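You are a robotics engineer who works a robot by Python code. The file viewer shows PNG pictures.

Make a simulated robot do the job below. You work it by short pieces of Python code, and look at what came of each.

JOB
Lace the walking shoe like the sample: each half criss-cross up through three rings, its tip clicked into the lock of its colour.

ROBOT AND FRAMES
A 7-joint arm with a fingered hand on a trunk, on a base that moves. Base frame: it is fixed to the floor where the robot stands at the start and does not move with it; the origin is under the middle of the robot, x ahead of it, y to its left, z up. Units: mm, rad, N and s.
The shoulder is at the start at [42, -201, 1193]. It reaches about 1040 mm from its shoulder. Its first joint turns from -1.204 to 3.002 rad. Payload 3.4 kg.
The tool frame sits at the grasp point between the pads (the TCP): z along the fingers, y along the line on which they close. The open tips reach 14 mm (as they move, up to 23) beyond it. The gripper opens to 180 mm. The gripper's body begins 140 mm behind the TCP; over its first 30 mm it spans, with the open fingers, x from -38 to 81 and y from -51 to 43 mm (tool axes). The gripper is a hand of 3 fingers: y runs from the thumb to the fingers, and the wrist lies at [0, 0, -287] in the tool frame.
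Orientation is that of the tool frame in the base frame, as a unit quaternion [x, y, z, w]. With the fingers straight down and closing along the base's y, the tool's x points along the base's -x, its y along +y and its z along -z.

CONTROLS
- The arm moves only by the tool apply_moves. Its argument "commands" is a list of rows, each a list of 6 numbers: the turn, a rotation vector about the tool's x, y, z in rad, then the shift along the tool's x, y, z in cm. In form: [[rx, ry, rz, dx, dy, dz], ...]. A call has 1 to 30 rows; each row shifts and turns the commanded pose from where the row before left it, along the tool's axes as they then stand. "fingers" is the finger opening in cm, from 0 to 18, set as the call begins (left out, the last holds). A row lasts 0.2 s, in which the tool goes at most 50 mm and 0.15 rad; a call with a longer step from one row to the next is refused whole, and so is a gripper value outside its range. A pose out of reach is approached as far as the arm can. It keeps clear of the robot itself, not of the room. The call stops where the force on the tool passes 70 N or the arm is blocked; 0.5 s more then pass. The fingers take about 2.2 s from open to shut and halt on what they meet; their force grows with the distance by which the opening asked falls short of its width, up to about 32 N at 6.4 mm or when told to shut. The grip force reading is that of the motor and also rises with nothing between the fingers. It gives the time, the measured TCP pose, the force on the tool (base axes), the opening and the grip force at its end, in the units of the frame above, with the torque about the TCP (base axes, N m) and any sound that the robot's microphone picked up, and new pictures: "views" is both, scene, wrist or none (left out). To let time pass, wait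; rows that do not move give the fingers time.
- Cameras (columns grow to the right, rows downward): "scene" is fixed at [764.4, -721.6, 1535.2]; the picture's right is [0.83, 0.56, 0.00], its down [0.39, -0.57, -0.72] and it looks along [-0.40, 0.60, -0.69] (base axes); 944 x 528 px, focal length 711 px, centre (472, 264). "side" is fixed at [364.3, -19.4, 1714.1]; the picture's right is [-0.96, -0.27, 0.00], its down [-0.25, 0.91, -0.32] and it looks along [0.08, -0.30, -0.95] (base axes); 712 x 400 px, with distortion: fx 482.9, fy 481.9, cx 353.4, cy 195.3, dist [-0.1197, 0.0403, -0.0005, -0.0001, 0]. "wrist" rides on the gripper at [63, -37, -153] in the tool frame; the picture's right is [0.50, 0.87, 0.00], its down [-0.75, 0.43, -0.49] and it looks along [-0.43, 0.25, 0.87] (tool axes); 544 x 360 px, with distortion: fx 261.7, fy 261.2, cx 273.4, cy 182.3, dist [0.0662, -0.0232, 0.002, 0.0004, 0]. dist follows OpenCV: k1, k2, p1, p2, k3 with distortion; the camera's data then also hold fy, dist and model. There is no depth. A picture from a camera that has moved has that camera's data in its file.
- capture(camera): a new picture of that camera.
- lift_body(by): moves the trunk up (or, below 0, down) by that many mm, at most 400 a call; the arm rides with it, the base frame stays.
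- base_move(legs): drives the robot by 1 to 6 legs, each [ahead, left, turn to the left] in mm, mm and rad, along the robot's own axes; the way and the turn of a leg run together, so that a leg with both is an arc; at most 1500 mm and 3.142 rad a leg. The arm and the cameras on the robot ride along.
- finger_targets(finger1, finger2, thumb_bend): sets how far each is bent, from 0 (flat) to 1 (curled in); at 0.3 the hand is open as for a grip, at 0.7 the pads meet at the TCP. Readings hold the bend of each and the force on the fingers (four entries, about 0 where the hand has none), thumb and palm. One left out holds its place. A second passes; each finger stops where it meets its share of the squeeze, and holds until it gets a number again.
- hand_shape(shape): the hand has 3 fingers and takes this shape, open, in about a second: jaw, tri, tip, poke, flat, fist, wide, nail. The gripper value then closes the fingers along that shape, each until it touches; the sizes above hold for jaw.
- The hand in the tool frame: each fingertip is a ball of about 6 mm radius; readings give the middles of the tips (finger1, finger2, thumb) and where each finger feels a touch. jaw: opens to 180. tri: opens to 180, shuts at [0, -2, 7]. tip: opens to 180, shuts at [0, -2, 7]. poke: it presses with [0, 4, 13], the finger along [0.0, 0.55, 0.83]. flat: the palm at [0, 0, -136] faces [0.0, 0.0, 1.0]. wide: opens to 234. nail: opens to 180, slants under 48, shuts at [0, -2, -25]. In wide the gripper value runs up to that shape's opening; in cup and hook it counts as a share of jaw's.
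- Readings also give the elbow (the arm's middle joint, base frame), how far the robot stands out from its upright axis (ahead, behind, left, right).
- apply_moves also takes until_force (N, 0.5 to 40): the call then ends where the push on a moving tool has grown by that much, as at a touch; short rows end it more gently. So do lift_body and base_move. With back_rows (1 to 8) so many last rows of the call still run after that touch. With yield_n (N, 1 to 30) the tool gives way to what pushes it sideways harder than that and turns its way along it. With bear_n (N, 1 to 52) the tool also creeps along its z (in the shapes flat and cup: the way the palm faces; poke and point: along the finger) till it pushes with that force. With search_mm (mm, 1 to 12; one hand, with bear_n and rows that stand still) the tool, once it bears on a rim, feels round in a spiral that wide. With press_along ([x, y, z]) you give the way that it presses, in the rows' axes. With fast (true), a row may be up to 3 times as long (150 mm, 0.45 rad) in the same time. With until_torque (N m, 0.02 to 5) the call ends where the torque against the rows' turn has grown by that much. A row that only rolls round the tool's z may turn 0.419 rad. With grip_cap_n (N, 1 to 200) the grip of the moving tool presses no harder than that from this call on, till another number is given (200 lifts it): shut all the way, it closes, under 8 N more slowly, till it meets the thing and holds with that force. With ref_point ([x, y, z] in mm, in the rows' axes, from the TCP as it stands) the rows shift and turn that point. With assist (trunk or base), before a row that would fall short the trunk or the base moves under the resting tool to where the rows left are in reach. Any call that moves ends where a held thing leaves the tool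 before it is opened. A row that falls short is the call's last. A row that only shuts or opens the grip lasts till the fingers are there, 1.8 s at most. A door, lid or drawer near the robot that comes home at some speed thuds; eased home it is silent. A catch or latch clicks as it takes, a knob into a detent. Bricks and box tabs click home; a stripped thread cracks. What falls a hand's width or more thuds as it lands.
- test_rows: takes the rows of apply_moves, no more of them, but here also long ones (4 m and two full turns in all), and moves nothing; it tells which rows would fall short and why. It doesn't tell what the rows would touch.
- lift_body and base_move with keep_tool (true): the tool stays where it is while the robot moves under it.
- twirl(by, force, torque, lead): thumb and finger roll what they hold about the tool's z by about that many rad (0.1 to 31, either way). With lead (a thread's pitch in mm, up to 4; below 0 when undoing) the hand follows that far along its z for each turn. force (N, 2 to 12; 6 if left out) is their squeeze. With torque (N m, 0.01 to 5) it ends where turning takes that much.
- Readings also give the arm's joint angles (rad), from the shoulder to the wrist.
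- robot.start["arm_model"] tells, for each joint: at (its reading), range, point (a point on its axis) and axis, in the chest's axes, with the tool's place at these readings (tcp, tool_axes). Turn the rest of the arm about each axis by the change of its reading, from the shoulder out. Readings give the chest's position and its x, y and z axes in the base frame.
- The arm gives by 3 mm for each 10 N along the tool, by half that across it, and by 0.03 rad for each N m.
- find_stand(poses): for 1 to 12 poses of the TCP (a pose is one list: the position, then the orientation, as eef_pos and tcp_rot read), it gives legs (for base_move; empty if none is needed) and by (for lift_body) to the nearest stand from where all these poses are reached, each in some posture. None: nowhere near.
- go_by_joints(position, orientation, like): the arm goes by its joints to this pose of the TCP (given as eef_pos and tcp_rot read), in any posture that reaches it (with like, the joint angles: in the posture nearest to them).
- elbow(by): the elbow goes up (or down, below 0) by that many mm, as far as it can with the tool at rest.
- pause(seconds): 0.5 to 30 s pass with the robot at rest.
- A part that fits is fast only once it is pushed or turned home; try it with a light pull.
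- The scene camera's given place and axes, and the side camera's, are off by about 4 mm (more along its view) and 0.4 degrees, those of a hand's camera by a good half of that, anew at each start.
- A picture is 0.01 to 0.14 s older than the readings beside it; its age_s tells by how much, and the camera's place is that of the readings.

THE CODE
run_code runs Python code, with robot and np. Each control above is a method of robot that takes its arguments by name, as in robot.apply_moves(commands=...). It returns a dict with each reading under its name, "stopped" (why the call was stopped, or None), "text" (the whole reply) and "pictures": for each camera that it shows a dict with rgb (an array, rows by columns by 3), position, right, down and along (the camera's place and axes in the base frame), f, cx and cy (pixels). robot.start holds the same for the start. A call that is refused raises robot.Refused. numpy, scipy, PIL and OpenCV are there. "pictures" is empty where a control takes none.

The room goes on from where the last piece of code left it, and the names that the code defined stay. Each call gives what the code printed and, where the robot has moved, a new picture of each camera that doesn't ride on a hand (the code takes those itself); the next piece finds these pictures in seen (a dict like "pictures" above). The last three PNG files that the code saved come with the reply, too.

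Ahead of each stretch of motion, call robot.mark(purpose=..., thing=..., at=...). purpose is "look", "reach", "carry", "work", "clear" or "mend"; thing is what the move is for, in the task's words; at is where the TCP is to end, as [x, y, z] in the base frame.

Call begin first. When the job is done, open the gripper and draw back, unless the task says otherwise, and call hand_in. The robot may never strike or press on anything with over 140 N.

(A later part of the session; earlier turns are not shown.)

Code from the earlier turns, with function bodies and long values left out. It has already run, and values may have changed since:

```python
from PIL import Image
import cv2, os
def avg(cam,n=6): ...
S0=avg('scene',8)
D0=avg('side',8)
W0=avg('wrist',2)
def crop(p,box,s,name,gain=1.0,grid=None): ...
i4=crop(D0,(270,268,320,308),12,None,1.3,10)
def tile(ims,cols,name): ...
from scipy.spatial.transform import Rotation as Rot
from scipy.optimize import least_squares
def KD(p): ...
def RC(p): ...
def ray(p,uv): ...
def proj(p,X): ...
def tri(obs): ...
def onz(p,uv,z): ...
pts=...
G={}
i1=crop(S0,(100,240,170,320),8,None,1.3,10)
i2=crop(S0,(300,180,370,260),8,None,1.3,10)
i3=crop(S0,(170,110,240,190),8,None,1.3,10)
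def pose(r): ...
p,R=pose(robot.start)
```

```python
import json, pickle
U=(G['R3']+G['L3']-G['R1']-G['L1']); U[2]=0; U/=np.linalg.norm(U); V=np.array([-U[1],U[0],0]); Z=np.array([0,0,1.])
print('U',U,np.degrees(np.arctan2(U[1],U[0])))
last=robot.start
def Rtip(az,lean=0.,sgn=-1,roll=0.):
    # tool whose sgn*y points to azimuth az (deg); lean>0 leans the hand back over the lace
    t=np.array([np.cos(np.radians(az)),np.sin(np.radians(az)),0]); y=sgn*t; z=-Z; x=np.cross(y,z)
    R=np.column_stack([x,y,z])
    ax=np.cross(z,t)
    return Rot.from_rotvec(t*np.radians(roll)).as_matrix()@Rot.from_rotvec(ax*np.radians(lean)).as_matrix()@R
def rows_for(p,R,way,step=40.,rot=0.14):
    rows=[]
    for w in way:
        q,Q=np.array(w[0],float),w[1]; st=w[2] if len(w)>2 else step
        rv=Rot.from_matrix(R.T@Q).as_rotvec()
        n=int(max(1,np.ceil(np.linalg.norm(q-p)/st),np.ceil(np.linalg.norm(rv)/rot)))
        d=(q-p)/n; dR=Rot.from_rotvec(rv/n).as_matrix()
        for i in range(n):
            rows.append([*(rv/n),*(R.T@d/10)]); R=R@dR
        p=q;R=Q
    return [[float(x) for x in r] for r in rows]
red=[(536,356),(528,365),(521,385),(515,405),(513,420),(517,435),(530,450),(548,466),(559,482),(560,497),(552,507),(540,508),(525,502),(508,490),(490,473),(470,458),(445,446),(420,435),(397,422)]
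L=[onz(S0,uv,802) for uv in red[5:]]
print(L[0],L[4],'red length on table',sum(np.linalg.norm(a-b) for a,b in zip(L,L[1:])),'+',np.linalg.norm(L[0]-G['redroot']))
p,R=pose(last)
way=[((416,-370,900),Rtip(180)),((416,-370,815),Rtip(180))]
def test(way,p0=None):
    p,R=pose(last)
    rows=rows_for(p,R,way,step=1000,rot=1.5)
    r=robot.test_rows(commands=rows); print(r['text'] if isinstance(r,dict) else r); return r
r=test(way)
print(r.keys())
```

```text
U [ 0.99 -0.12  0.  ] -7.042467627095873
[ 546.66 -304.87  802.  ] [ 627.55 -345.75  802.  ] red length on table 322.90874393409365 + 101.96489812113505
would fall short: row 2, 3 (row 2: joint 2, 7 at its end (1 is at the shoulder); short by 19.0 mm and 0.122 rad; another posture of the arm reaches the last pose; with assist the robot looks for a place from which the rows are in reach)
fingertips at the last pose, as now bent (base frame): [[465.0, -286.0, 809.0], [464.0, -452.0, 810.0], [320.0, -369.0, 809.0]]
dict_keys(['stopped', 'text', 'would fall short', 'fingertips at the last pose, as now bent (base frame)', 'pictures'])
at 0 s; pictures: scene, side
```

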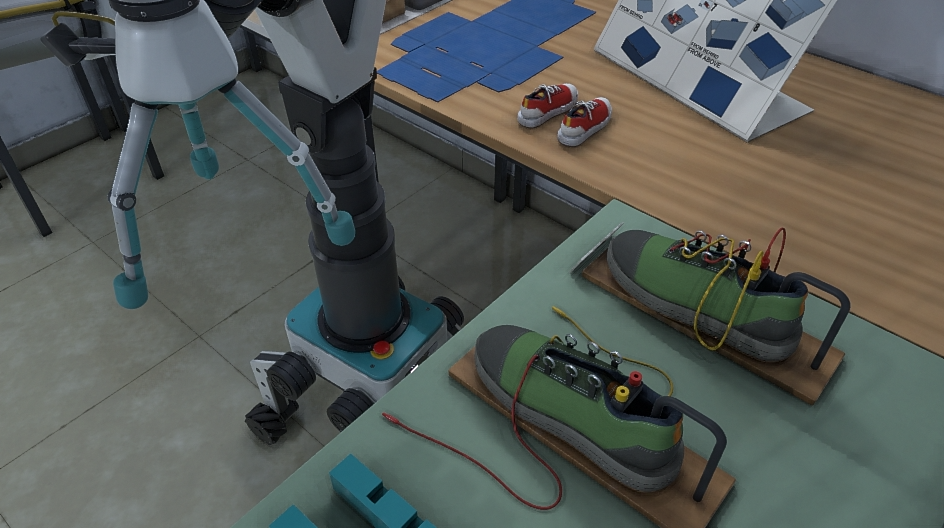

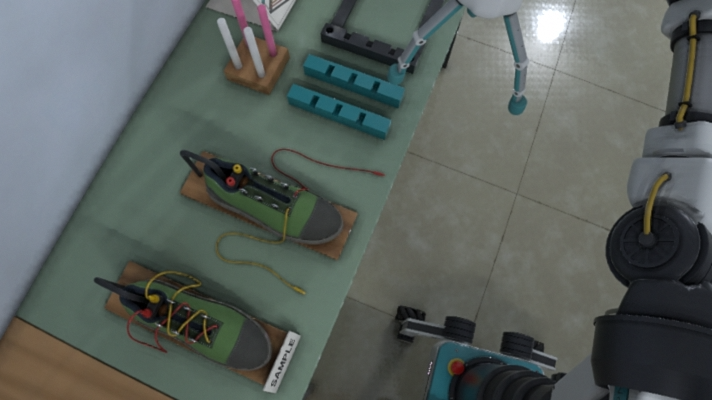

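```python
AM=robot.start['arm_model']; q0=np.array(AM['at']); lim=np.array(AM['range'])
PT=np.array(AM['point']); AX=np.array(AM['axis']); AX/=np.linalg.norm(AX,axis=1)[:,None]
def fk(q,r=None,dz=0):
    r=r or last
    C=np.array(r['chest axes']).T; c=np.array(r['chest position'])+[0,0,dz]
    Rm=np.eye(3); t=np.zeros(3); ps=[]
    for i in range(7):
        ps.append(c+C@(Rm@PT[i]+t))
        Ri=Rot.from_rotvec(AX[i]*(q[i]-q0[i])).as_matrix()
        t=t+Rm@(PT[i]-Ri@PT[i]); Rm=Rm@Ri
    return c+C@(Rm@np.array(AM['tcp'])+t),C@Rm@np.array(AM['tool_axes']).T,ps
print(fk(q0)[0],fk(q0)[1],fk(q0)[2])
def ik(p,R,q,dz=0,q2=None,free7=True):
    qs=np.array(q,float)
    def f(x):
        a,b,_=fk(x,dz=dz)
        e=[*(a-p),*(300*Rot.from_matrix(R.T@b).as_rotvec()),*(0.3*(x-qs)[:6])]
        if q2 is not None: e.append(100*(x[1]-q2))
        return e
    lo=lim[:,0].copy();hi=lim[:,1].copy()
    if free7: lo[6]=-9;hi[6]=9
    s=least_squares(f,np.clip(qs,lo+1e-3,hi-1e-3),bounds=(lo,hi))
    return s.x,np.linalg.norm(s.fun[:6]),fk(s.x,dz=dz)[2][3]
for nm,p in [('redpick',(416,-370,815)),('yelpick',(500,-105,815)),('L1',(563,-230,915)),('R3',(616,-265,932)),('pullL',(560,-100,1150)),('pullR',(560,-450,1100))]:
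    for q2 in [0.6,1.0,1.4,1.8]:
        x,e,el=ik(np.array(p),Rtip(270),q0,q2=q2)
        print(nm,q2,x,round(e,1),el, 'dead tip az',round(270-np.degrees(np.pi-x[6])))
```

```text
[ 315.49 -436.82 1127.55] [[-1.   -0.    0.  ]
 [-0.    1.   -0.01]
 [-0.   -0.01 -1.  ]] [array([  41.84, -124.7 , 1193.34]), array([  41.78, -199.6 , 1193.39]), array([  30.56, -313.69, 1206.46]), array([  31.91, -580.98, 1253.16]), array([ 134.65, -574.64, 1311.11]), array([ 315.09, -435.28, 1414.78]), array([ 315.15, -435.54, 1359.82])]
redpick 0.6 [ 0.2   0.86  0.12  1.97 -2.17  2.01  1.83] 11.6 [ 104.62 -493.86  951.37] dead tip az 195
redpick 1.0 [ 0.26  1.   -0.03  1.95 -2.05  1.92  1.92] 0.0 [ 111.42 -522.91  994.05] dead tip az 200
redpick 1.4 [ 1.04  1.4  -1.14  1.93 -1.72  1.45  2.09] 0.0 [ 127.03 -573.83 1150.88] dead tip az 210
redpick 1.8 [ 1.4   1.46 -1.55  1.96 -1.68  1.35  2.08] 13.0 [ 113.66 -578.63 1176.14] dead tip az 209
yelpick 0.6 [ 0.98  0.6  -0.9   1.76 -2.07  1.89  2.47] 0.0 [ 316.14 -396.11 1005.69] dead tip az 231
yelpick 1.0 [ 1.44  0.75 -1.54  1.77 -1.73  1.48  2.6 ] 9.3 [ 340.48 -437.06 1134.12] dead tip az 239
yelpick 1.4 [ 1.44  0.79 -1.54  1.8  -1.73  1.44  2.58] 22.3 [ 328.92 -451.3  1135.78] dead tip az 238
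yelpick 1.8 [ 1.44  0.84 -1.54  1.84 -1.73  1.41  2.57] 35.5 [ 316.44 -465.22 1137.46] dead tip az 237
L1 0.6 [ 1.12  0.73 -0.73  1.58 -1.99  2.01  2.16] 3.4 [ 313.68 -440.7  1062.76] dead tip az 214
L1 1.0 [ 1.66  0.91 -1.57  1.58 -1.56  1.57  2.25] 3.4 [ 304.43 -482.64 1197.73] dead tip az 219
L1 1.4 [ 1.66  0.95 -1.57  1.63 -1.56  1.54  2.25] 16.1 [ 291.22 -494.35 1197.51] dead tip az 219
L1 1.8 [ 1.66  1.   -1.57  1.67 -1.55  1.51  2.24] 28.9 [ 277.38 -505.54 1197.12] dead tip az 218
R3 0.6 [ 1.2   0.69 -0.71  1.36 -2.06  2.01  1.98] 2.6 [ 331.83 -428.99 1082.16] dead tip az 203
R3 1.0 [ 1.69  0.86 -1.57  1.37 -1.55  1.59  2.08] 5.0 [ 316.32 -470.88 1205.67] dead tip az 209
R3 1.4 [ 1.69  0.91 -1.58  1.42 -1.54  1.56  2.08] 17.8 [ 303.47 -483.32 1205.15] dead tip az 209
R3 1.8 [ 1.69  0.95 -1.58  1.47 -1.54  1.53  2.09] 30.4 [ 290.28 -494.97 1204.47] dead tip az 210
pullL 0.6 [ 2.09  0.56 -1.63  1.35 -1.24  1.82  2.39] 1.5 [ 352.75 -376.39 1338.78] dead tip az 227
pullL 1.0 [ 2.09  0.6  -1.63  1.4  -1.23  1.79  2.4 ] 14.2 [ 344.58 -391.87 1336.35] dead tip az 228
pullL 1.4 [-1.05  2.45  1.51  1.49 -1.22  1.73  2.41] 37.6 [ 328.42 -419.23 1330.48] dead tip az 228
pullL 1.8 [-1.05  2.5   1.51  1.45 -1.23  1.76  2.41] 25.0 [ 337.39 -404.72 1333.86] dead tip az 228
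pullR 0.6 [ 1.88  1.03 -1.38  1.14 -1.63  2.01  1.67] 15.1 [ 258.23 -514.1  1251.3 ] dead tip az 186
pullR 1.0 [ 1.83  1.08 -1.31  1.2  -1.64  2.01  1.7 ] 2.5 [ 246.43 -523.57 1241.11] dead tip az 187
pullR 1.4 [-1.13  1.97  1.56  1.31 -1.51  1.88  1.73] 20.6 [ 209.57 -541.53 1257.38] dead tip az 189
pullR 1.8 [-1.14  2.02  1.56  1.26 -1.52  1.9   1.71] 7.9 [ 224.41 -532.89 1262.16] dead tip az 188
at 0 s; pictures: none, as the robot has not moved
```

```python
def show(r):
    print('t',r['clock'],'stop',r['stopped'],'pos',r['eef_pos'],'F',r['force'],'T',r['ft_torque'])
    print(' bend',r['bend'],'ff',r['finger forces'],'tips',r['fingertips'],'w',r['grip_width'],'gf',r['gripper_force'])
    print(' q',r['joint angles'],'elbow',r['elbow'])
    for k in r:
        if k not in robot.start: print(' ',k,r[k])
def fing(f1=None,f2=None,th=None):
    global last
    kw={k:float(v) for k,v in dict(finger1=f1,finger2=f2,thumb_bend=th).items() if v is not None}
    last=robot.finger_targets(**kw); show(last); return last
way=[((350,-420,1060),Rtip(0)),((390,-390,990),Rtip(90)),((416,-370,920),Rtip(180))]
test(way+[((416,-370,812),Rtip(180))])
robot.mark(purpose='reach',thing='red lace tip',at=[416,-370,814])
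fing(0.65,0.65,0.15)
print(last['text'])
W=avg('wrist',3); S=avg('scene',3)
crop(W,(0,0,544,360),2,'a.png'); crop(S,(30,0,380,330),3,'b.png',1.3,20)
```

```text
every row is in reach
fingertips at the last pose, as now bent (base frame): [[464.0, -286.0, 806.0], [464.0, -452.0, 807.0], [320.0, -369.0, 806.0]]
t 2.4 stop None pos [316.3, -442.9, 1125.9] F [-1.2, 0.1, 0.1] T [-0.01, 0.0, 0.04]
 bend [0.65, 0.65, 0.14] ff [0.1, 0.0, 0.0, 0.1, 0.0, 0.1] tips [[15.4, 9.0, 7.2], [-15.3, 9.5, 6.6], [-0.3, -117.9, -2.5]] w 113.4 gf 0.1
 q [0.757, 1.721, -0.161, 1.929, -1.255, 2.018, 1.936] elbow [31.7, -583.5, 1255.8]
  mean force [0.02, -0.09, 0.1]
clock: 2.4
eef_pos: [316.3, -442.9, 1125.9]
tcp_rot: [-0.001, 1.0, 0.002, 0.0]
force: [-1.2, 0.1, 0.1]
mean force: [0.02, -0.09, 0.1]
ft_torque: [-0.01, 0.0, 0.04]
grip_width: 113.4
gripper_force: 0.1
shape: fingers
bend: [0.65, 0.65, 0.14]
finger forces: [0.1, 0.0, 0.0, 0.1, 0.0, 0.1]
fingertips: [[15.4, 9.0, 7.2], [-15.3, 9.5, 6.6], [-0.3, -117.9, -2.5]]
joint angles: [0.757, 1.721, -0.161, 1.929, -1.255, 2.018, 1.936]
elbow: [31.7, -583.5, 1255.8]
trunk travel left (down, up): [-300.0, 242.0]
robot x, y, heading: [-2.2, 2.4, 0.0]
stands out: [394.0, 256.0, 236.0, 661.0]
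chest position: [23.1, -7.2, 1195.5]
chest axes: [[0.9974, 0.0004, -0.0723], [0.0, 1.0, 0.0061], [0.0723, -0.006, 0.9974]]
at 2 s; pictures: scene, side, a.png, b.png
```

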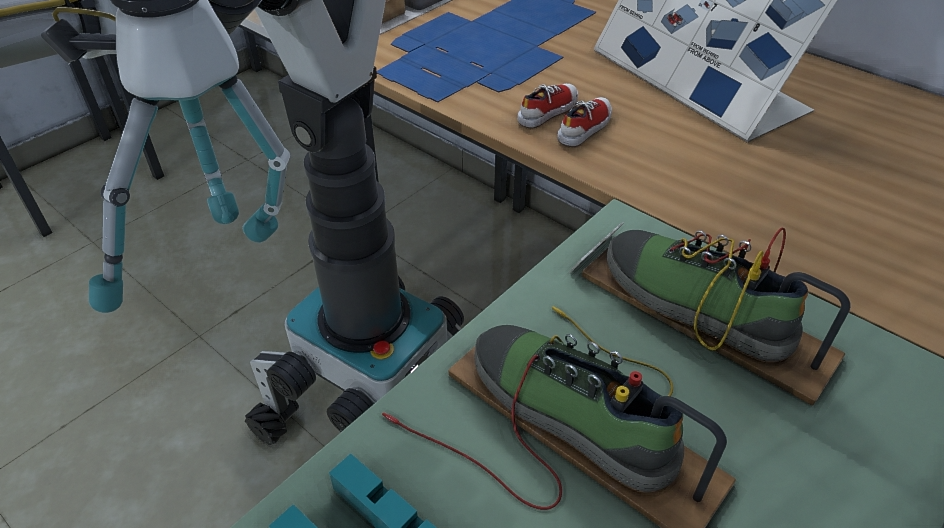

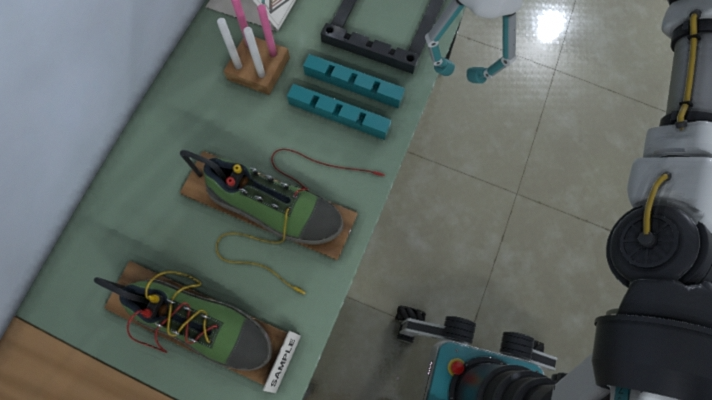

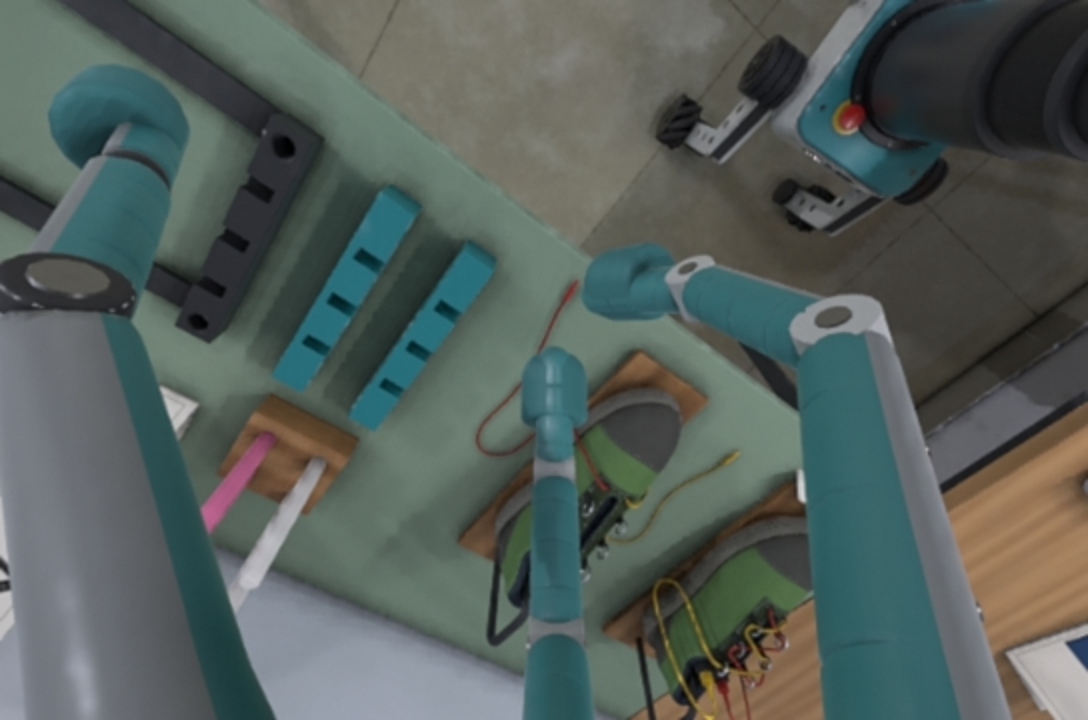

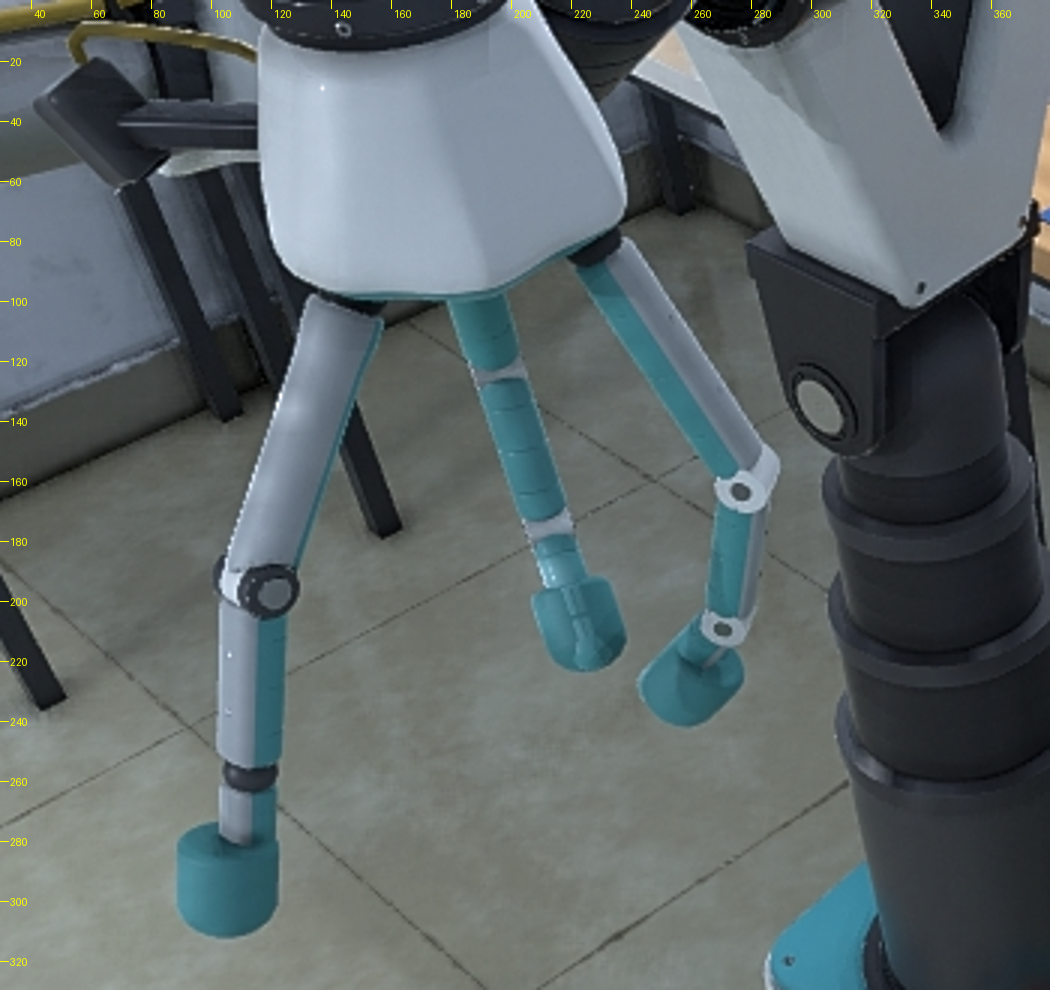

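```python
from PIL import ImageDraw
def over(p,box,s,marks,name=None,gain=1.3,grid=10):
    im=crop(p,box,s,None,gain,grid); d=ImageDraw.Draw(im)
    for m in marks:
        X=np.array(m[0],float); rad=m[1]; col=m[2] if len(m)>2 else (255,0,255)
        uv=proj(p,X); rr=rad*p['f']/((X-p['position'])@p['along'])*s
        x=(uv[0]-box[0]+.5)*s;y=(uv[1]-box[1]+.5)*s
        d.ellipse([x-rr,y-rr,x+rr,y+rr],outline=col)
    if name: im.save(name)
    return im
def tipsW(r=None):
    r=r or last; p,R=pose(r); return [p+R@np.array(t) for t in r['fingertips']]
mk=[(t,6) for t in tipsW()]
over(W,(240,100,380,240),7,mk,'a.png'); over(S,(190,170,300,255),10,mk,'b.png')
D=avg('side',3); over(D,(415,20,520,100),10,mk,'c.png')
```

```text
at 2 s; pictures: a.png, b.png, c.png
```

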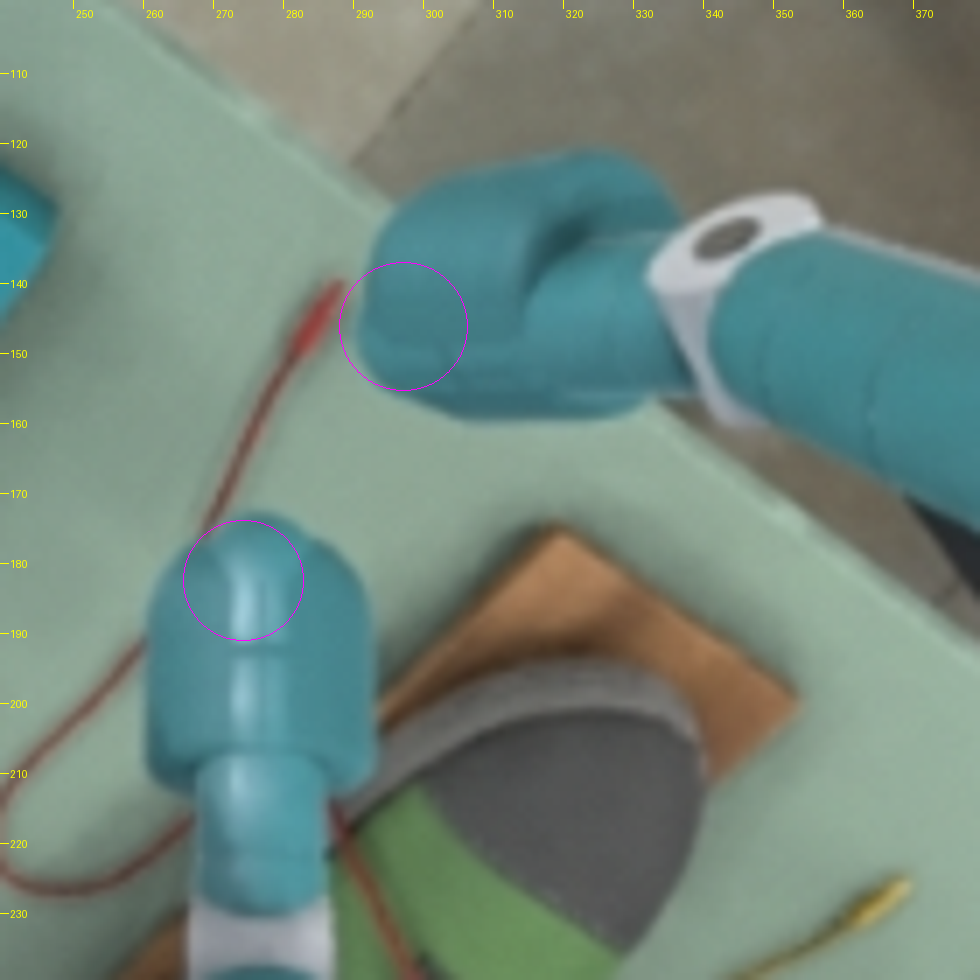

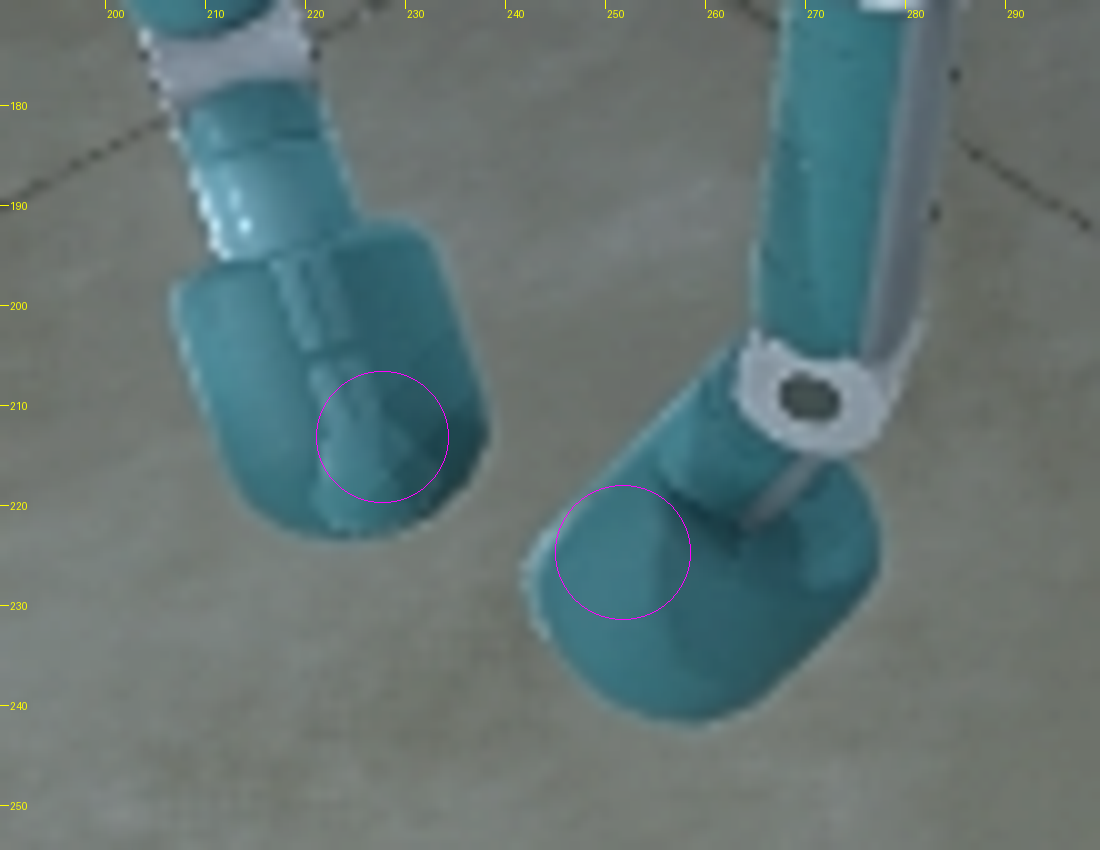

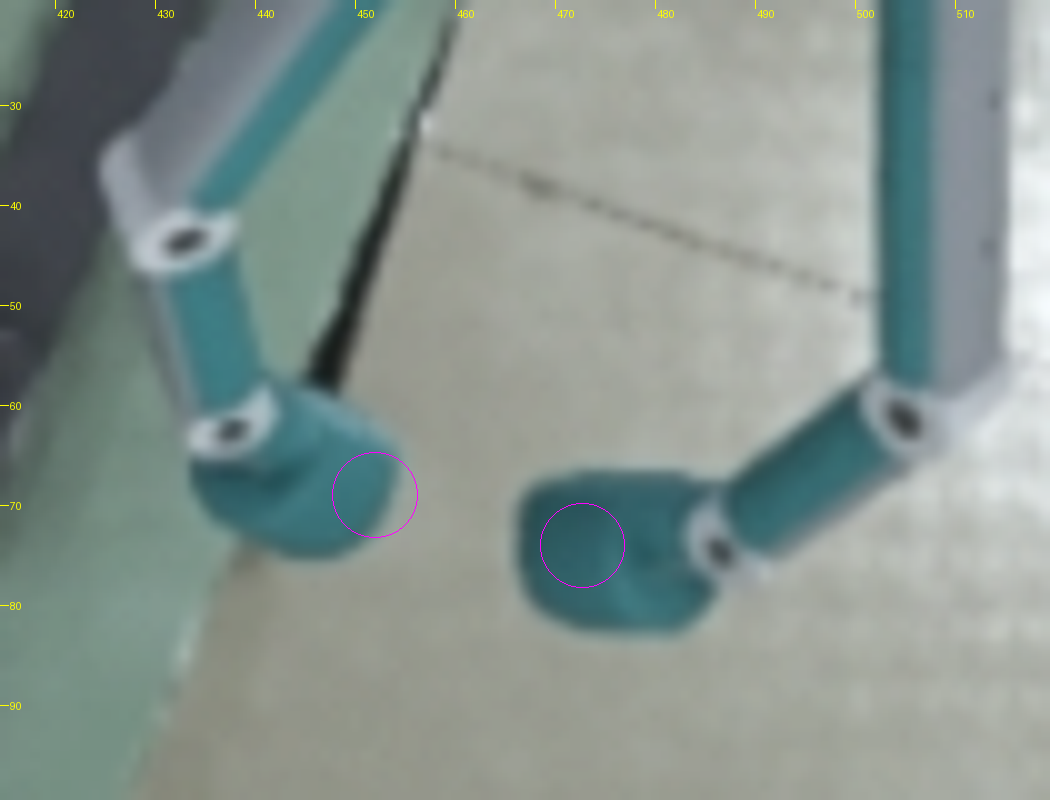

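```python
LOG=[]
def move(way,step=40.,rot=0.14,quiet=False,**kw):
    global last
    p,R=pose(last)
    rows=rows_for(p,R,way,step,rot)
    n=int(np.ceil(len(rows)/30)); k=int(np.ceil(len(rows)/n))
    for i in range(0,len(rows),k):
        last=robot.apply_moves(commands=rows[i:i+k],**kw)
        if last['stopped']: break
    p,R=pose(last)
    if not quiet: show(last)
    print('  err',p-np.array(way[-1][0]),np.degrees(Rot.from_matrix(R@way[-1][1].T).as_rotvec()))
    return last
def snap(n=3,cams=('wrist','scene','side')):
    o={c:avg(c,n) for c in cams}; o['r']=last; LOG.append(o); return o
LOG.append(dict(wrist=W,scene=S,side=D,r=last))
move([((370,-400,1050),Rtip(0)),((400,-375,985),Rtip(90))])
A1=snap()
move([((416,-370,880),Rtip(180))])
A2=snap()
crop(A1['wrist'],(0,0,544,360),2,'a.png'); crop(A2['wrist'],(0,0,544,360),2,'b.png')
```

```text
t 8.4 stop None pos [401.5, -375.6, 985.2] F [0.3, -0.3, -0.1] T [0.04, 0.01, 0.02]
 bend [0.65, 0.65, 0.14] ff [0.0, 0.0, 0.1, 0.0, 0.1, 0.0] tips [[15.4, 9.0, 7.2], [-15.3, 9.5, 6.6], [-0.3, -117.9, -2.5]] w 113.5 gf 0.1
 q [-0.178, 1.887, 0.271, 1.99, -1.293, 1.461, -1.082] elbow [102.6, -564.4, 1306.6]
  joints allow a turn about the tool's z of [4.538, -1.92]
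  err [ 1.5 -0.6  0.2] [-0.11  0.34 -0.23]
t 11.4 stop None pos [415.8, -369.9, 878.9] F [-0.8, 0.0, -0.8] T [-0.01, 0.05, -0.02]
 bend [0.65, 0.65, 0.14] ff [0.0, 0.1, 0.0, 0.0, 0.1, 0.1] tips [[15.4, 9.0, 7.2], [-15.3, 9.5, 6.6], [-0.3, -117.9, -2.5]] w 113.5 gf 0.0
 q [-0.499, 1.895, 0.333, 1.981, -1.422, 1.225, -2.615] elbow [139.0, -559.9, 1285.2]
  joints allow a turn about the tool's z of [6.109, -0.349]
  err [-0.2  0.1 -1.1] [-0.   -0.16  0.  ]
at 11 s; pictures: scene, side, a.png, b.png
```

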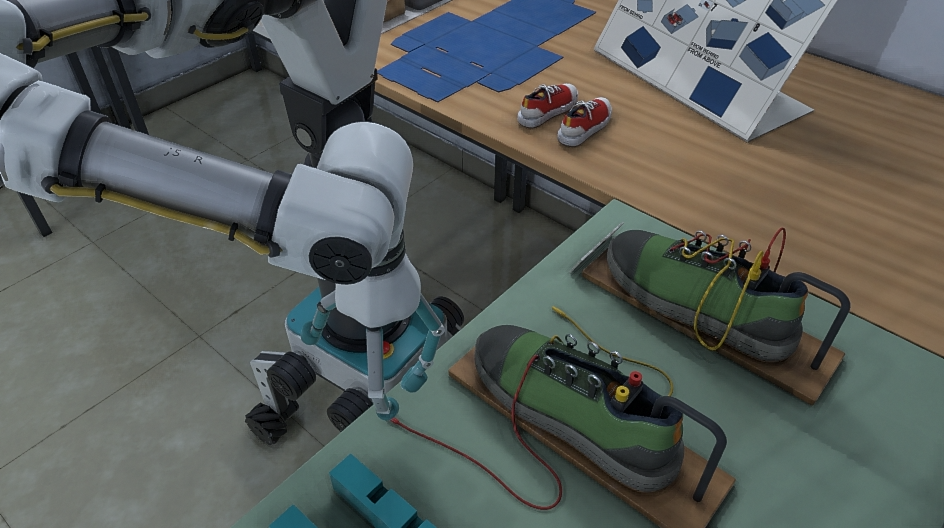

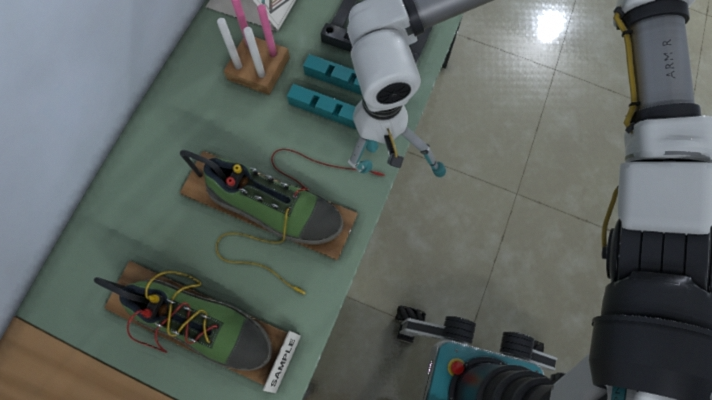

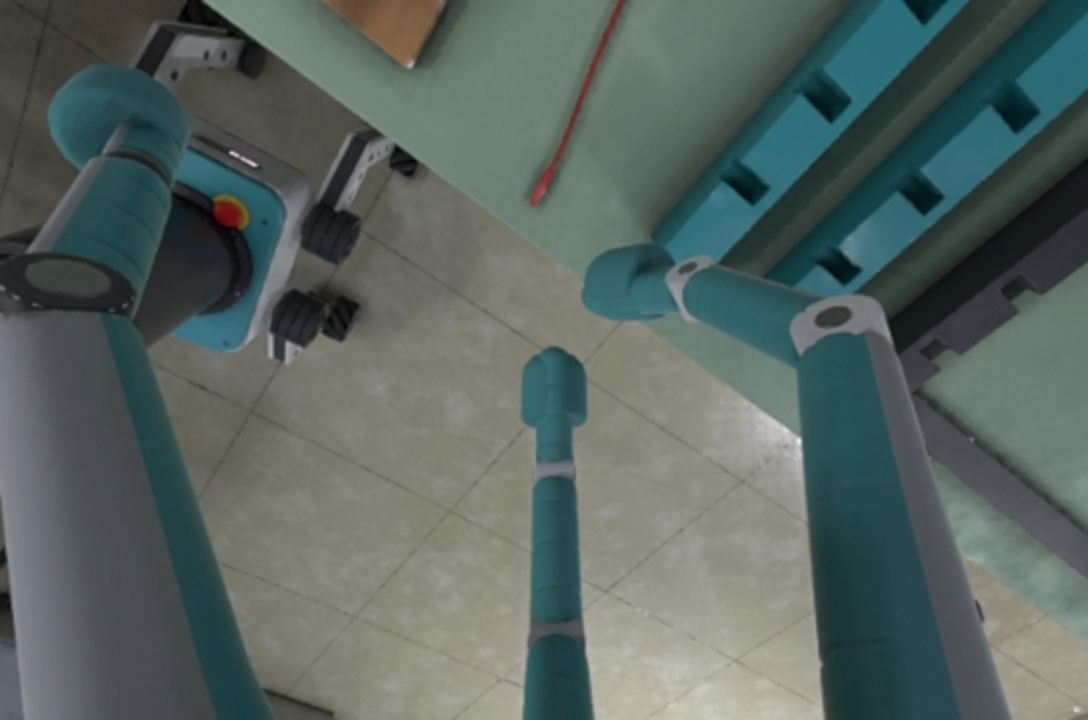

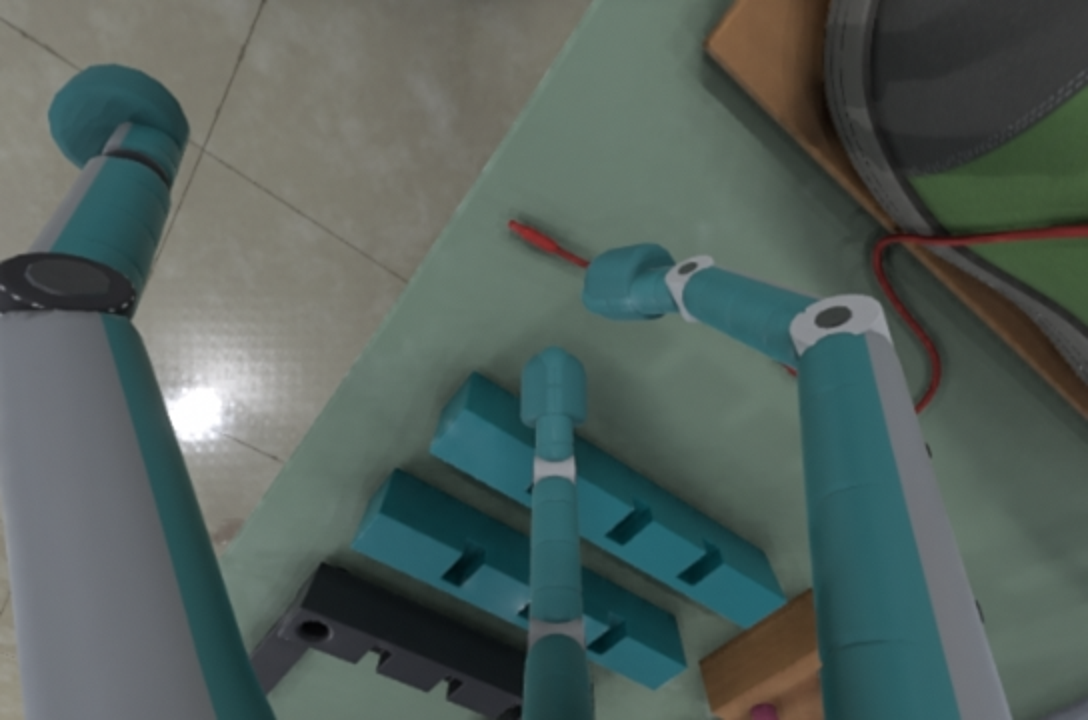

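```python
mk=[(G['redtip'],1),(G['redtail'],1)]
i1=over(A1['wrist'],(250,70,295,115),14,mk); i2=over(A2['wrist'],(248,97,293,142),14,mk); i3=over(W0,(262,125,307,170),14,mk)
tile([i1,i2,i3],3,'a.png')
```

```text
at 11 s; pictures: a.png
```

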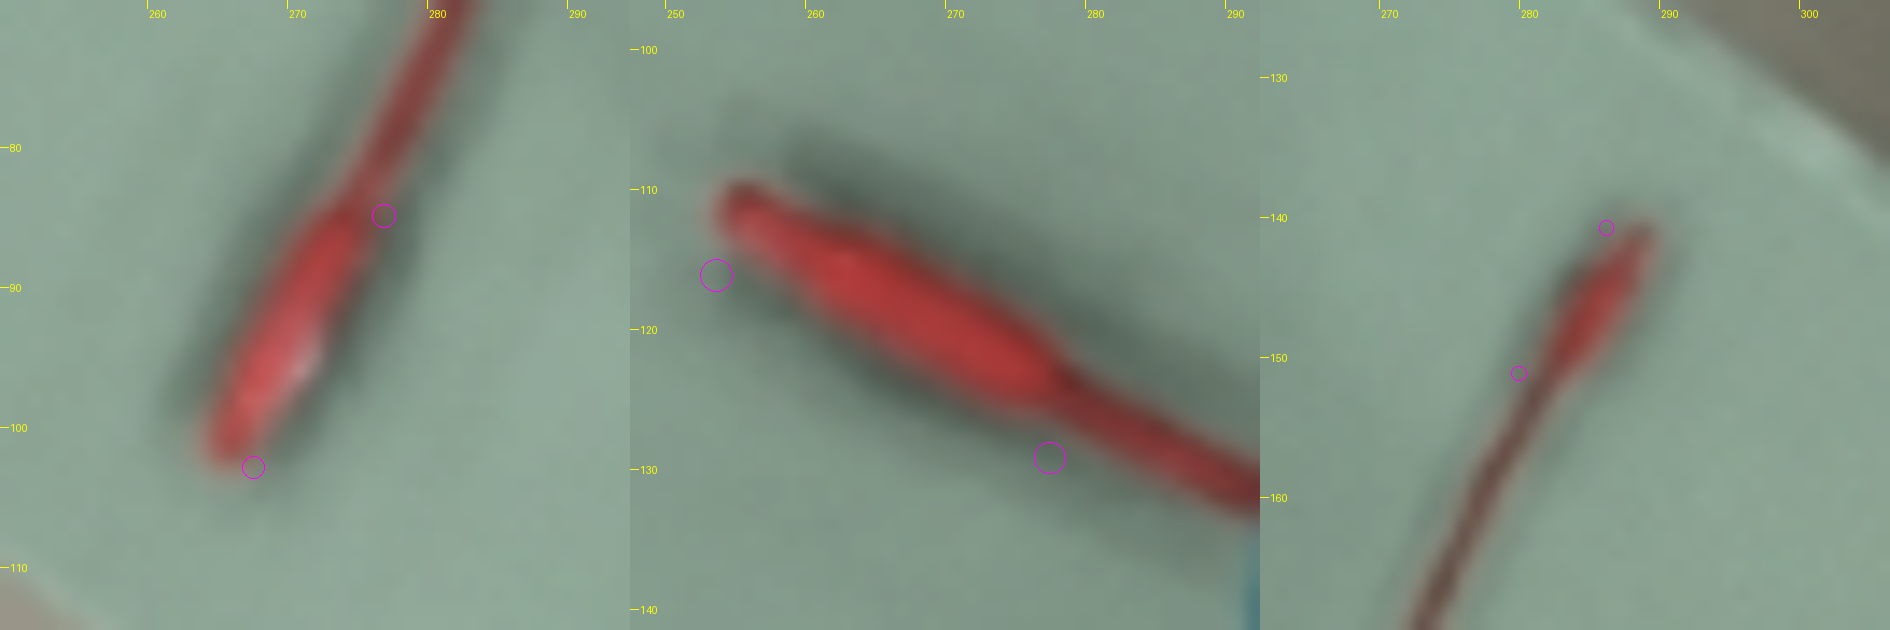

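```python
print(tri([(A1['wrist'],(265.4,102.5)),(A2['wrist'],(254,110.8)),(W0,(289.2,140.2))]))
print(tri([(A1['wrist'],(274.4,84)),(A2['wrist'],(278,124.3)),(W0,(282.3,151.5))]))
def around(p,X,half=12,s=12,marks=None,gain=1.3):
    uv=proj(p,X); b=(int(uv[0])-half,int(uv[1])-half,int(uv[0])+half,int(uv[1])+half)
    return over(p,b,s,marks if marks is not None else [(X,0.7)],None,gain,5)
c1=tri([(S0,(449,370)),(D0,(357.5,213))])[0]; print(c1)
c2=onz(D0,(338,259),c1[2]); print(c2)
c3=tri([(S0,(351,455)),(D0,(391,120))])[0]; print(c3)
ims=[]
for X in (c1,c3):
    for p in (S0,D0,W0,A1['wrist'],A2['wrist']): ims.append(around(p,X,14,12))
tile(ims,5,'a.png')
```

```text
(array([ 393.64, -367.18,  800.92]), [array([-1.11, -0.04]), array([-0.34, -0.17]), array([-0.81,  0.11])])
(array([ 418.61, -366.53,  802.93]), [array([-0.7 ,  0.12]), array([0.38, 0.33]), array([-0.3 , -0.12])])
[ 427.32 -276.29  809.49]
[ 438.79 -178.64  809.49]
[ 418.71 -460.66  855.53]
at 11 s; pictures: a.png
```

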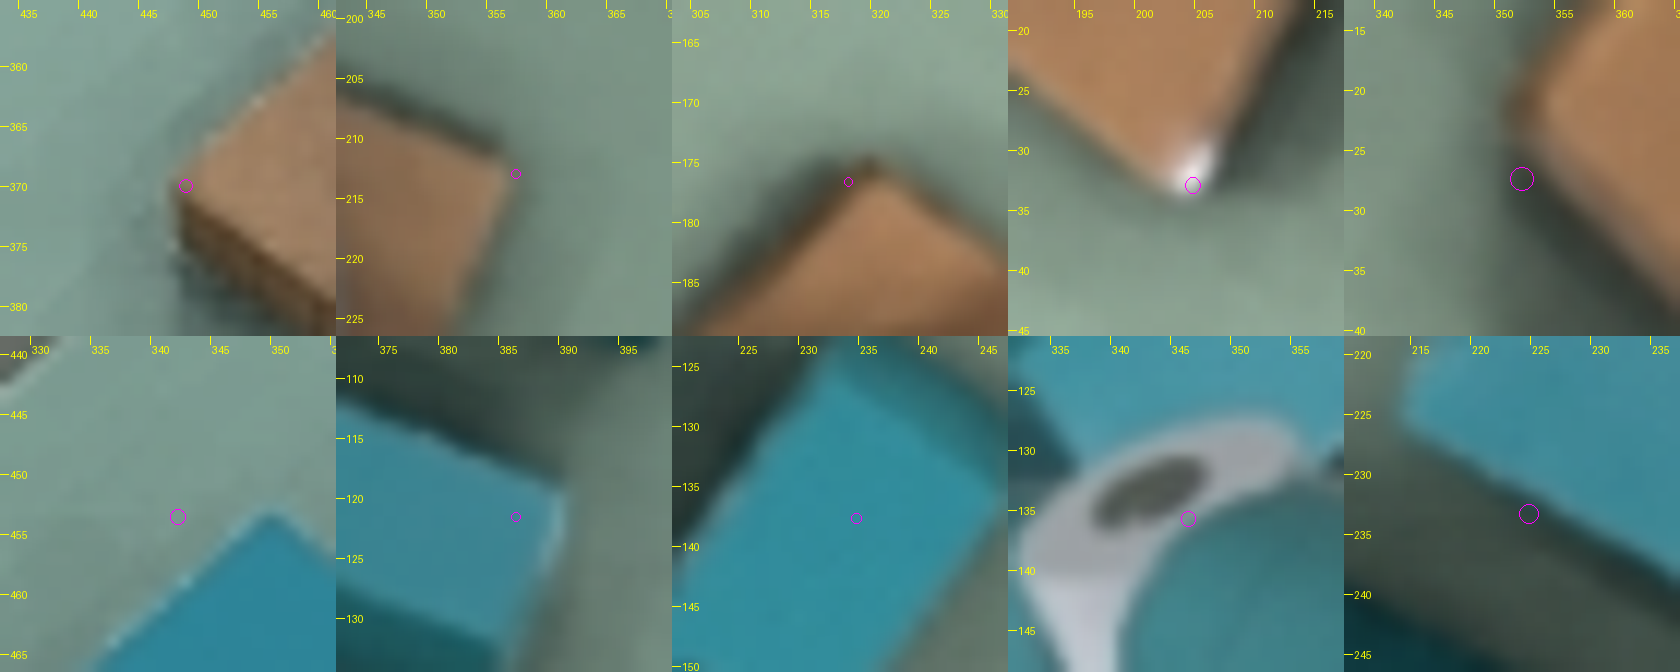

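```python
OBS=[]   # (name, cam, picture, uv, sigma)
for k,(a,b) in pts.items():
    OBS+= [(k,'scene',S0,a,0.6),(k,'side',D0,b,0.7)]
OBS+=[('redtip','wrist',A1['wrist'],(265.4,102.5),.6),('redtip','wrist',A2['wrist'],(254,110.8),.6),('redtip','wrist',W0,(289.2,140.2),.6),
('redtail','wrist',A1['wrist'],(274.4,84),.7),('redtail','wrist',A2['wrist'],(278,124.3),.7),('redtail','wrist',W0,(282.3,151.5),.7),
('c1','scene',S0,(448.3,369.8),.7),('c1','side',D0,(357.2,212.6),.7),('c1','wrist',W0,(320,175.5),.7),('c1','wrist',A1['wrist'],(205,33),.9),('c1','wrist',A2['wrist'],(352.3,21.3),.9),
('c3','scene',S0,(350,453),.6),('c3','side',D0,(390.7,119.3),.6),('c3','wrist',W0,(246.8,135.8),.7)]
HOBS=[((-15.3,9.5,6.6),(276,181.5),(.4,.8)),((15.4,9,7.2),(299.6,146.5),(.8,1.5))]
CAL={c:np.zeros(6) for c in ('scene','side','wrist')}
def cal(p,cam,x=None):
    x=CAL[cam] if x is None else x
    M=RC(p); q=dict(p); q['position']=np.array(p['position'])+M.T@x[:3]
    M2=Rot.from_rotvec(x[3:]).as_matrix()@M; q['right'],q['down'],q['along']=M2; return q
Wref=W; pWref,RWref=pose(LOG[0]['r'])
XP={}
def BA():
    names=sorted({o[0] for o in OBS})
    X0=[tri([(o[2],o[3]) for o in OBS if o[0]==n])[0] for n in names]
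    sig={'scene':[3,3,5,.006,.006,.006],'side':[3,3,5,.006,.006,.006],'wrist':[1.8,1.8,3,.004,.004,.004]}
    cams=['scene','side','wrist']
    def f(x):
        e=[]
        cx={c:x[6*i:6*i+6]*sig[c] for i,c in enumerate(cams)}
        X=x[18:].reshape(-1,3)
        for n,c,p,uv,s in OBS: e+=list((proj(cal(p,c,cx[c]),X[names.index(n)])-uv)/s)
        for t,uv,s in HOBS: e+=list((proj(cal(Wref,'wrist',cx['wrist']),pWref+RWref@np.array(t))-uv)/s)
        return np.r_[e,x[:18]]
    s=least_squares(f,np.r_[np.zeros(18),np.ravel(X0)],loss='soft_l1',f_scale=1.5)
    for i,c in enumerate(cams): CAL[c]=s.x[6*i:6*i+6]*sig[c]; print(c,CAL[c][:3],np.degrees(CAL[c][3:]))
    cov=np.linalg.inv(s.jac.T@s.jac)
    for i,n in enumerate(names): XP[n]=s.x[18+3*i:21+3*i]; print(n,XP[n],np.sqrt(np.diag(cov))[18+3*i:21+3*i])
    print('rms',np.sqrt(np.mean(s.fun**2)),[(o[0],o[1],s.fun[2*i:2*i+2]) for i,o in enumerate(OBS) if abs(s.fun[2*i:2*i+2]).max()>1.8])
BA()
```

```text
scene [-0.32 -0.73  2.17] [-0.   -0.12 -0.18]
side [0.25 0.82 3.02] [ 0.24 -0.08  0.15]
wrist [-0.94  0.58  0.14] [-0.05  0.06 -0.02]
L1 [ 562.07 -219.58  904.41] [1.4  1.55 2.9 ]
L2 [ 591.3  -223.19  913.91] [1.47 1.6  2.91]
L3 [ 619.79 -226.54  920.74] [1.56 1.66 2.95]
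R1 [ 556.79 -261.05  903.76] [1.31 1.43 2.83]
R2 [ 585.91 -264.55  913.27] [1.38 1.48 2.84]
R3 [ 614.65 -268.26  920.9 ] [1.46 1.55 2.87]
Rlock [ 648.56 -238.02  921.21] [1.64 1.72 3.  ]
Ylock [ 645.3  -263.64  921.01] [1.58 1.65 2.96]
c1 [ 425.27 -273.81  806.35] [0.68 1.03 2.86]
c3 [ 414.52 -446.38  837.23] [1.15 1.53 3.39]
redroot [ 536.48 -250.82  886.53] [1.27 1.42 2.89]
redtail [ 417.83 -367.31  801.7 ] [0.57 0.55 2.49]
redtip [ 393.28 -367.76  801.02] [0.44 0.47 2.51]
yelroot [ 539.99 -225.44  890.82] [1.33 1.5  2.92]
yeltail [ 502.24 -101.96  799.22] [1.52 1.99 3.7 ]
yeltip [478.08 -97.26 799.31] [1.5  1.99 3.68]
rms 1.9533299528693802 [('c3', 'side', array([-8.39, 17.57])), ('c3', 'wrist', array([-1.98,  0.16]))]
at 11 s; pictures: none, as the robot has not moved
```

```python
OBS=[o for o in OBS if not(o[0]=='c3' and o[1]=='side')]
BA()
PIN=np.array([0,5.3,7.])   # pinch point in tool frame
def tcp_for(X,R,pin=None): return np.array(X,float)-R@(PIN if pin is None else pin)
d=XP['redtip']-XP['redtail']; d[2]=0; d/=np.linalg.norm(d); az=np.degrees(np.arctan2(d[1],d[0]))%360; print(az)
g=XP['redtail']+4.0*d; R=Rtip(az)
t=tcp_for(g,R); print(t)
move([((t[0],t[1],832),R)],step=25)
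A3=snap()
move([((t[0],t[1],808),R)],step=2,until_force=2.5)
A4=snap()
print(last['text'])
tile([over(cal(a['wrist'],'wrist'),(225,105,345,225),7,[(x,6) for x in tipsW(a['r'])]+[(XP['redtip'],1),(XP['redtail'],1)]) for a in (A3,A4)],2,'a.png')
over(cal(A4['scene'],'scene'),(350,375,470,465),9,[(x,6) for x in tipsW()],'b.png')
```

```text
scene [ 0.17 -0.27  4.28] [-0.03 -0.06  0.01]
side [ 0.25  0.83 -0.47] [ 0.16 -0.13  0.04]
wrist [-1.02  0.64  0.96] [-0.07  0.03 -0.05]
L1 [ 561.94 -220.57  906.17] [1.36 1.5  2.81]
L2 [ 591.1  -224.24  915.85] [1.43 1.55 2.82]
L3 [ 619.51 -227.63  922.87] [1.52 1.61 2.84]
R1 [ 556.8  -262.    905.61] [1.27 1.37 2.74]
R2 [ 585.85 -265.55  915.3 ] [1.35 1.43 2.74]
R3 [ 614.5  -269.3   923.13] [1.43 1.49 2.76]
Rlock [ 648.2  -239.14  923.59] [1.6  1.66 2.88]
Ylock [ 645.02 -264.73  923.46] [1.55 1.59 2.84]
c1 [ 425.18 -274.38  807.34] [0.69 1.03 2.83]
c3 [ 414.2  -444.15  833.55] [0.94 0.99 2.97]
redroot [ 536.5  -251.73  888.26] [1.23 1.37 2.8 ]
redtail [ 417.85 -367.43  802.23] [0.54 0.53 2.48]
redtip [ 393.41 -367.86  801.47] [0.42 0.46 2.51]
yelroot [ 539.92 -226.38  892.49] [1.3  1.45 2.83]
yeltail [ 501.95 -102.82  800.75] [1.47 1.92 3.59]
yeltip [477.8  -98.07 800.64] [1.45 1.92 3.57]
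rms 0.36201893630156345 []
181.0144347922307
[ 408.55 -367.59  809.23]
t 12.3 stop None pos [407.7, -368.1, 832.4] F [0.6, -0.6, 1.2] T [0.0, 0.02, 0.0]
 bend [0.65, 0.65, 0.14] ff [0.0, 0.0, 0.0, 0.0, 0.0, 0.0] tips [[15.4, 9.0, 7.2], [-15.3, 9.5, 6.6], [-0.3, -117.9, -2.5]] w 113.5 gf 0.1
 q [-0.609, 1.915, 0.314, 1.984, -1.477, 1.107, -2.601] elbow [153.8, -560.8, 1278.6]
  joints allow a turn about the tool's z of [6.109, -0.349]
  err [-0.85 -0.51  0.4 ] [0.   0.   0.12]
t 15.2 stop stopped in row 12: the force on the tool changed by as much as was asked; the commanded pose now lies on the row's line, as far along as the tool got pos [410.8, -367.8, 814.1] F [0.0, 0.1, 2.6] T [-0.07, 0.0, 0.01]
 bend [0.65, 0.65, 0.14] ff [1.3, 2.1, 0.1, 0.0, 0.0, 0.1] tips [[15.0, 9.4, 7.8], [-14.7, 8.4, 8.0], [-0.3, -117.9, -2.5]] w 112.9 gf 1.4
 q [-0.667, 1.937, 0.318, 1.967, -1.485, 1.052, -2.595] elbow [161.7, -557.0, 1278.4]
  touch [[15.6, 8.0, 14.5], [-15.5, 7.6, 14.7], None]
  joints allow a turn about the tool's z of [6.109, -0.349]
  stopped in row 12 the force on the tool changed by as much as was asked; the commanded pose now lies on the row's line, as far along as the tool got
  err [ 2.25 -0.21  6.1 ] [ 0.08 -0.08  0.12]
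clock: 15.2
eef_pos: [410.8, -367.8, 814.1]
tcp_rot: [0.7, 0.714, 0.001, 0.0]
force: [0.0, 0.1, 2.6]
ft_torque: [-0.07, 0.0, 0.01]
grip_width: 112.9
gripper_force: 1.4
shape: fingers
bend: [0.65, 0.65, 0.14]
finger forces: [1.3, 2.1, 0.1, 0.0, 0.0, 0.1]
fingertips: [[15.0, 9.4, 7.8], [-14.7, 8.4, 8.0], [-0.3, -117.9, -2.5]]
touch: [[15.6, 8.0, 14.5], [-15.5, 7.6, 14.7], -]
joint angles: [-0.667, 1.937, 0.318, 1.967, -1.485, 1.052, -2.595]
elbow: [161.7, -557.0, 1278.4]
joints allow a turn about the tool's z of: [6.109, -0.349]
trunk travel left (down, up): [-298.0, 244.0]
robot x, y, heading: [-2.2, 2.4, 0.0]
stands out: [503.0, 255.0, 236.0, 646.0]
chest position: [24.5, -5.3, 1191.2]
chest axes: [[0.9971, 0.0004, -0.0756], [0.0, 1.0, 0.0053], [0.0756, -0.0053, 0.9971]]
stopped in row 12: the force on the tool changed by as much as was asked; the commanded pose now lies on the row's line, as far along as the tool got
at 15 s; pictures: scene, side, a.png, b.png
```

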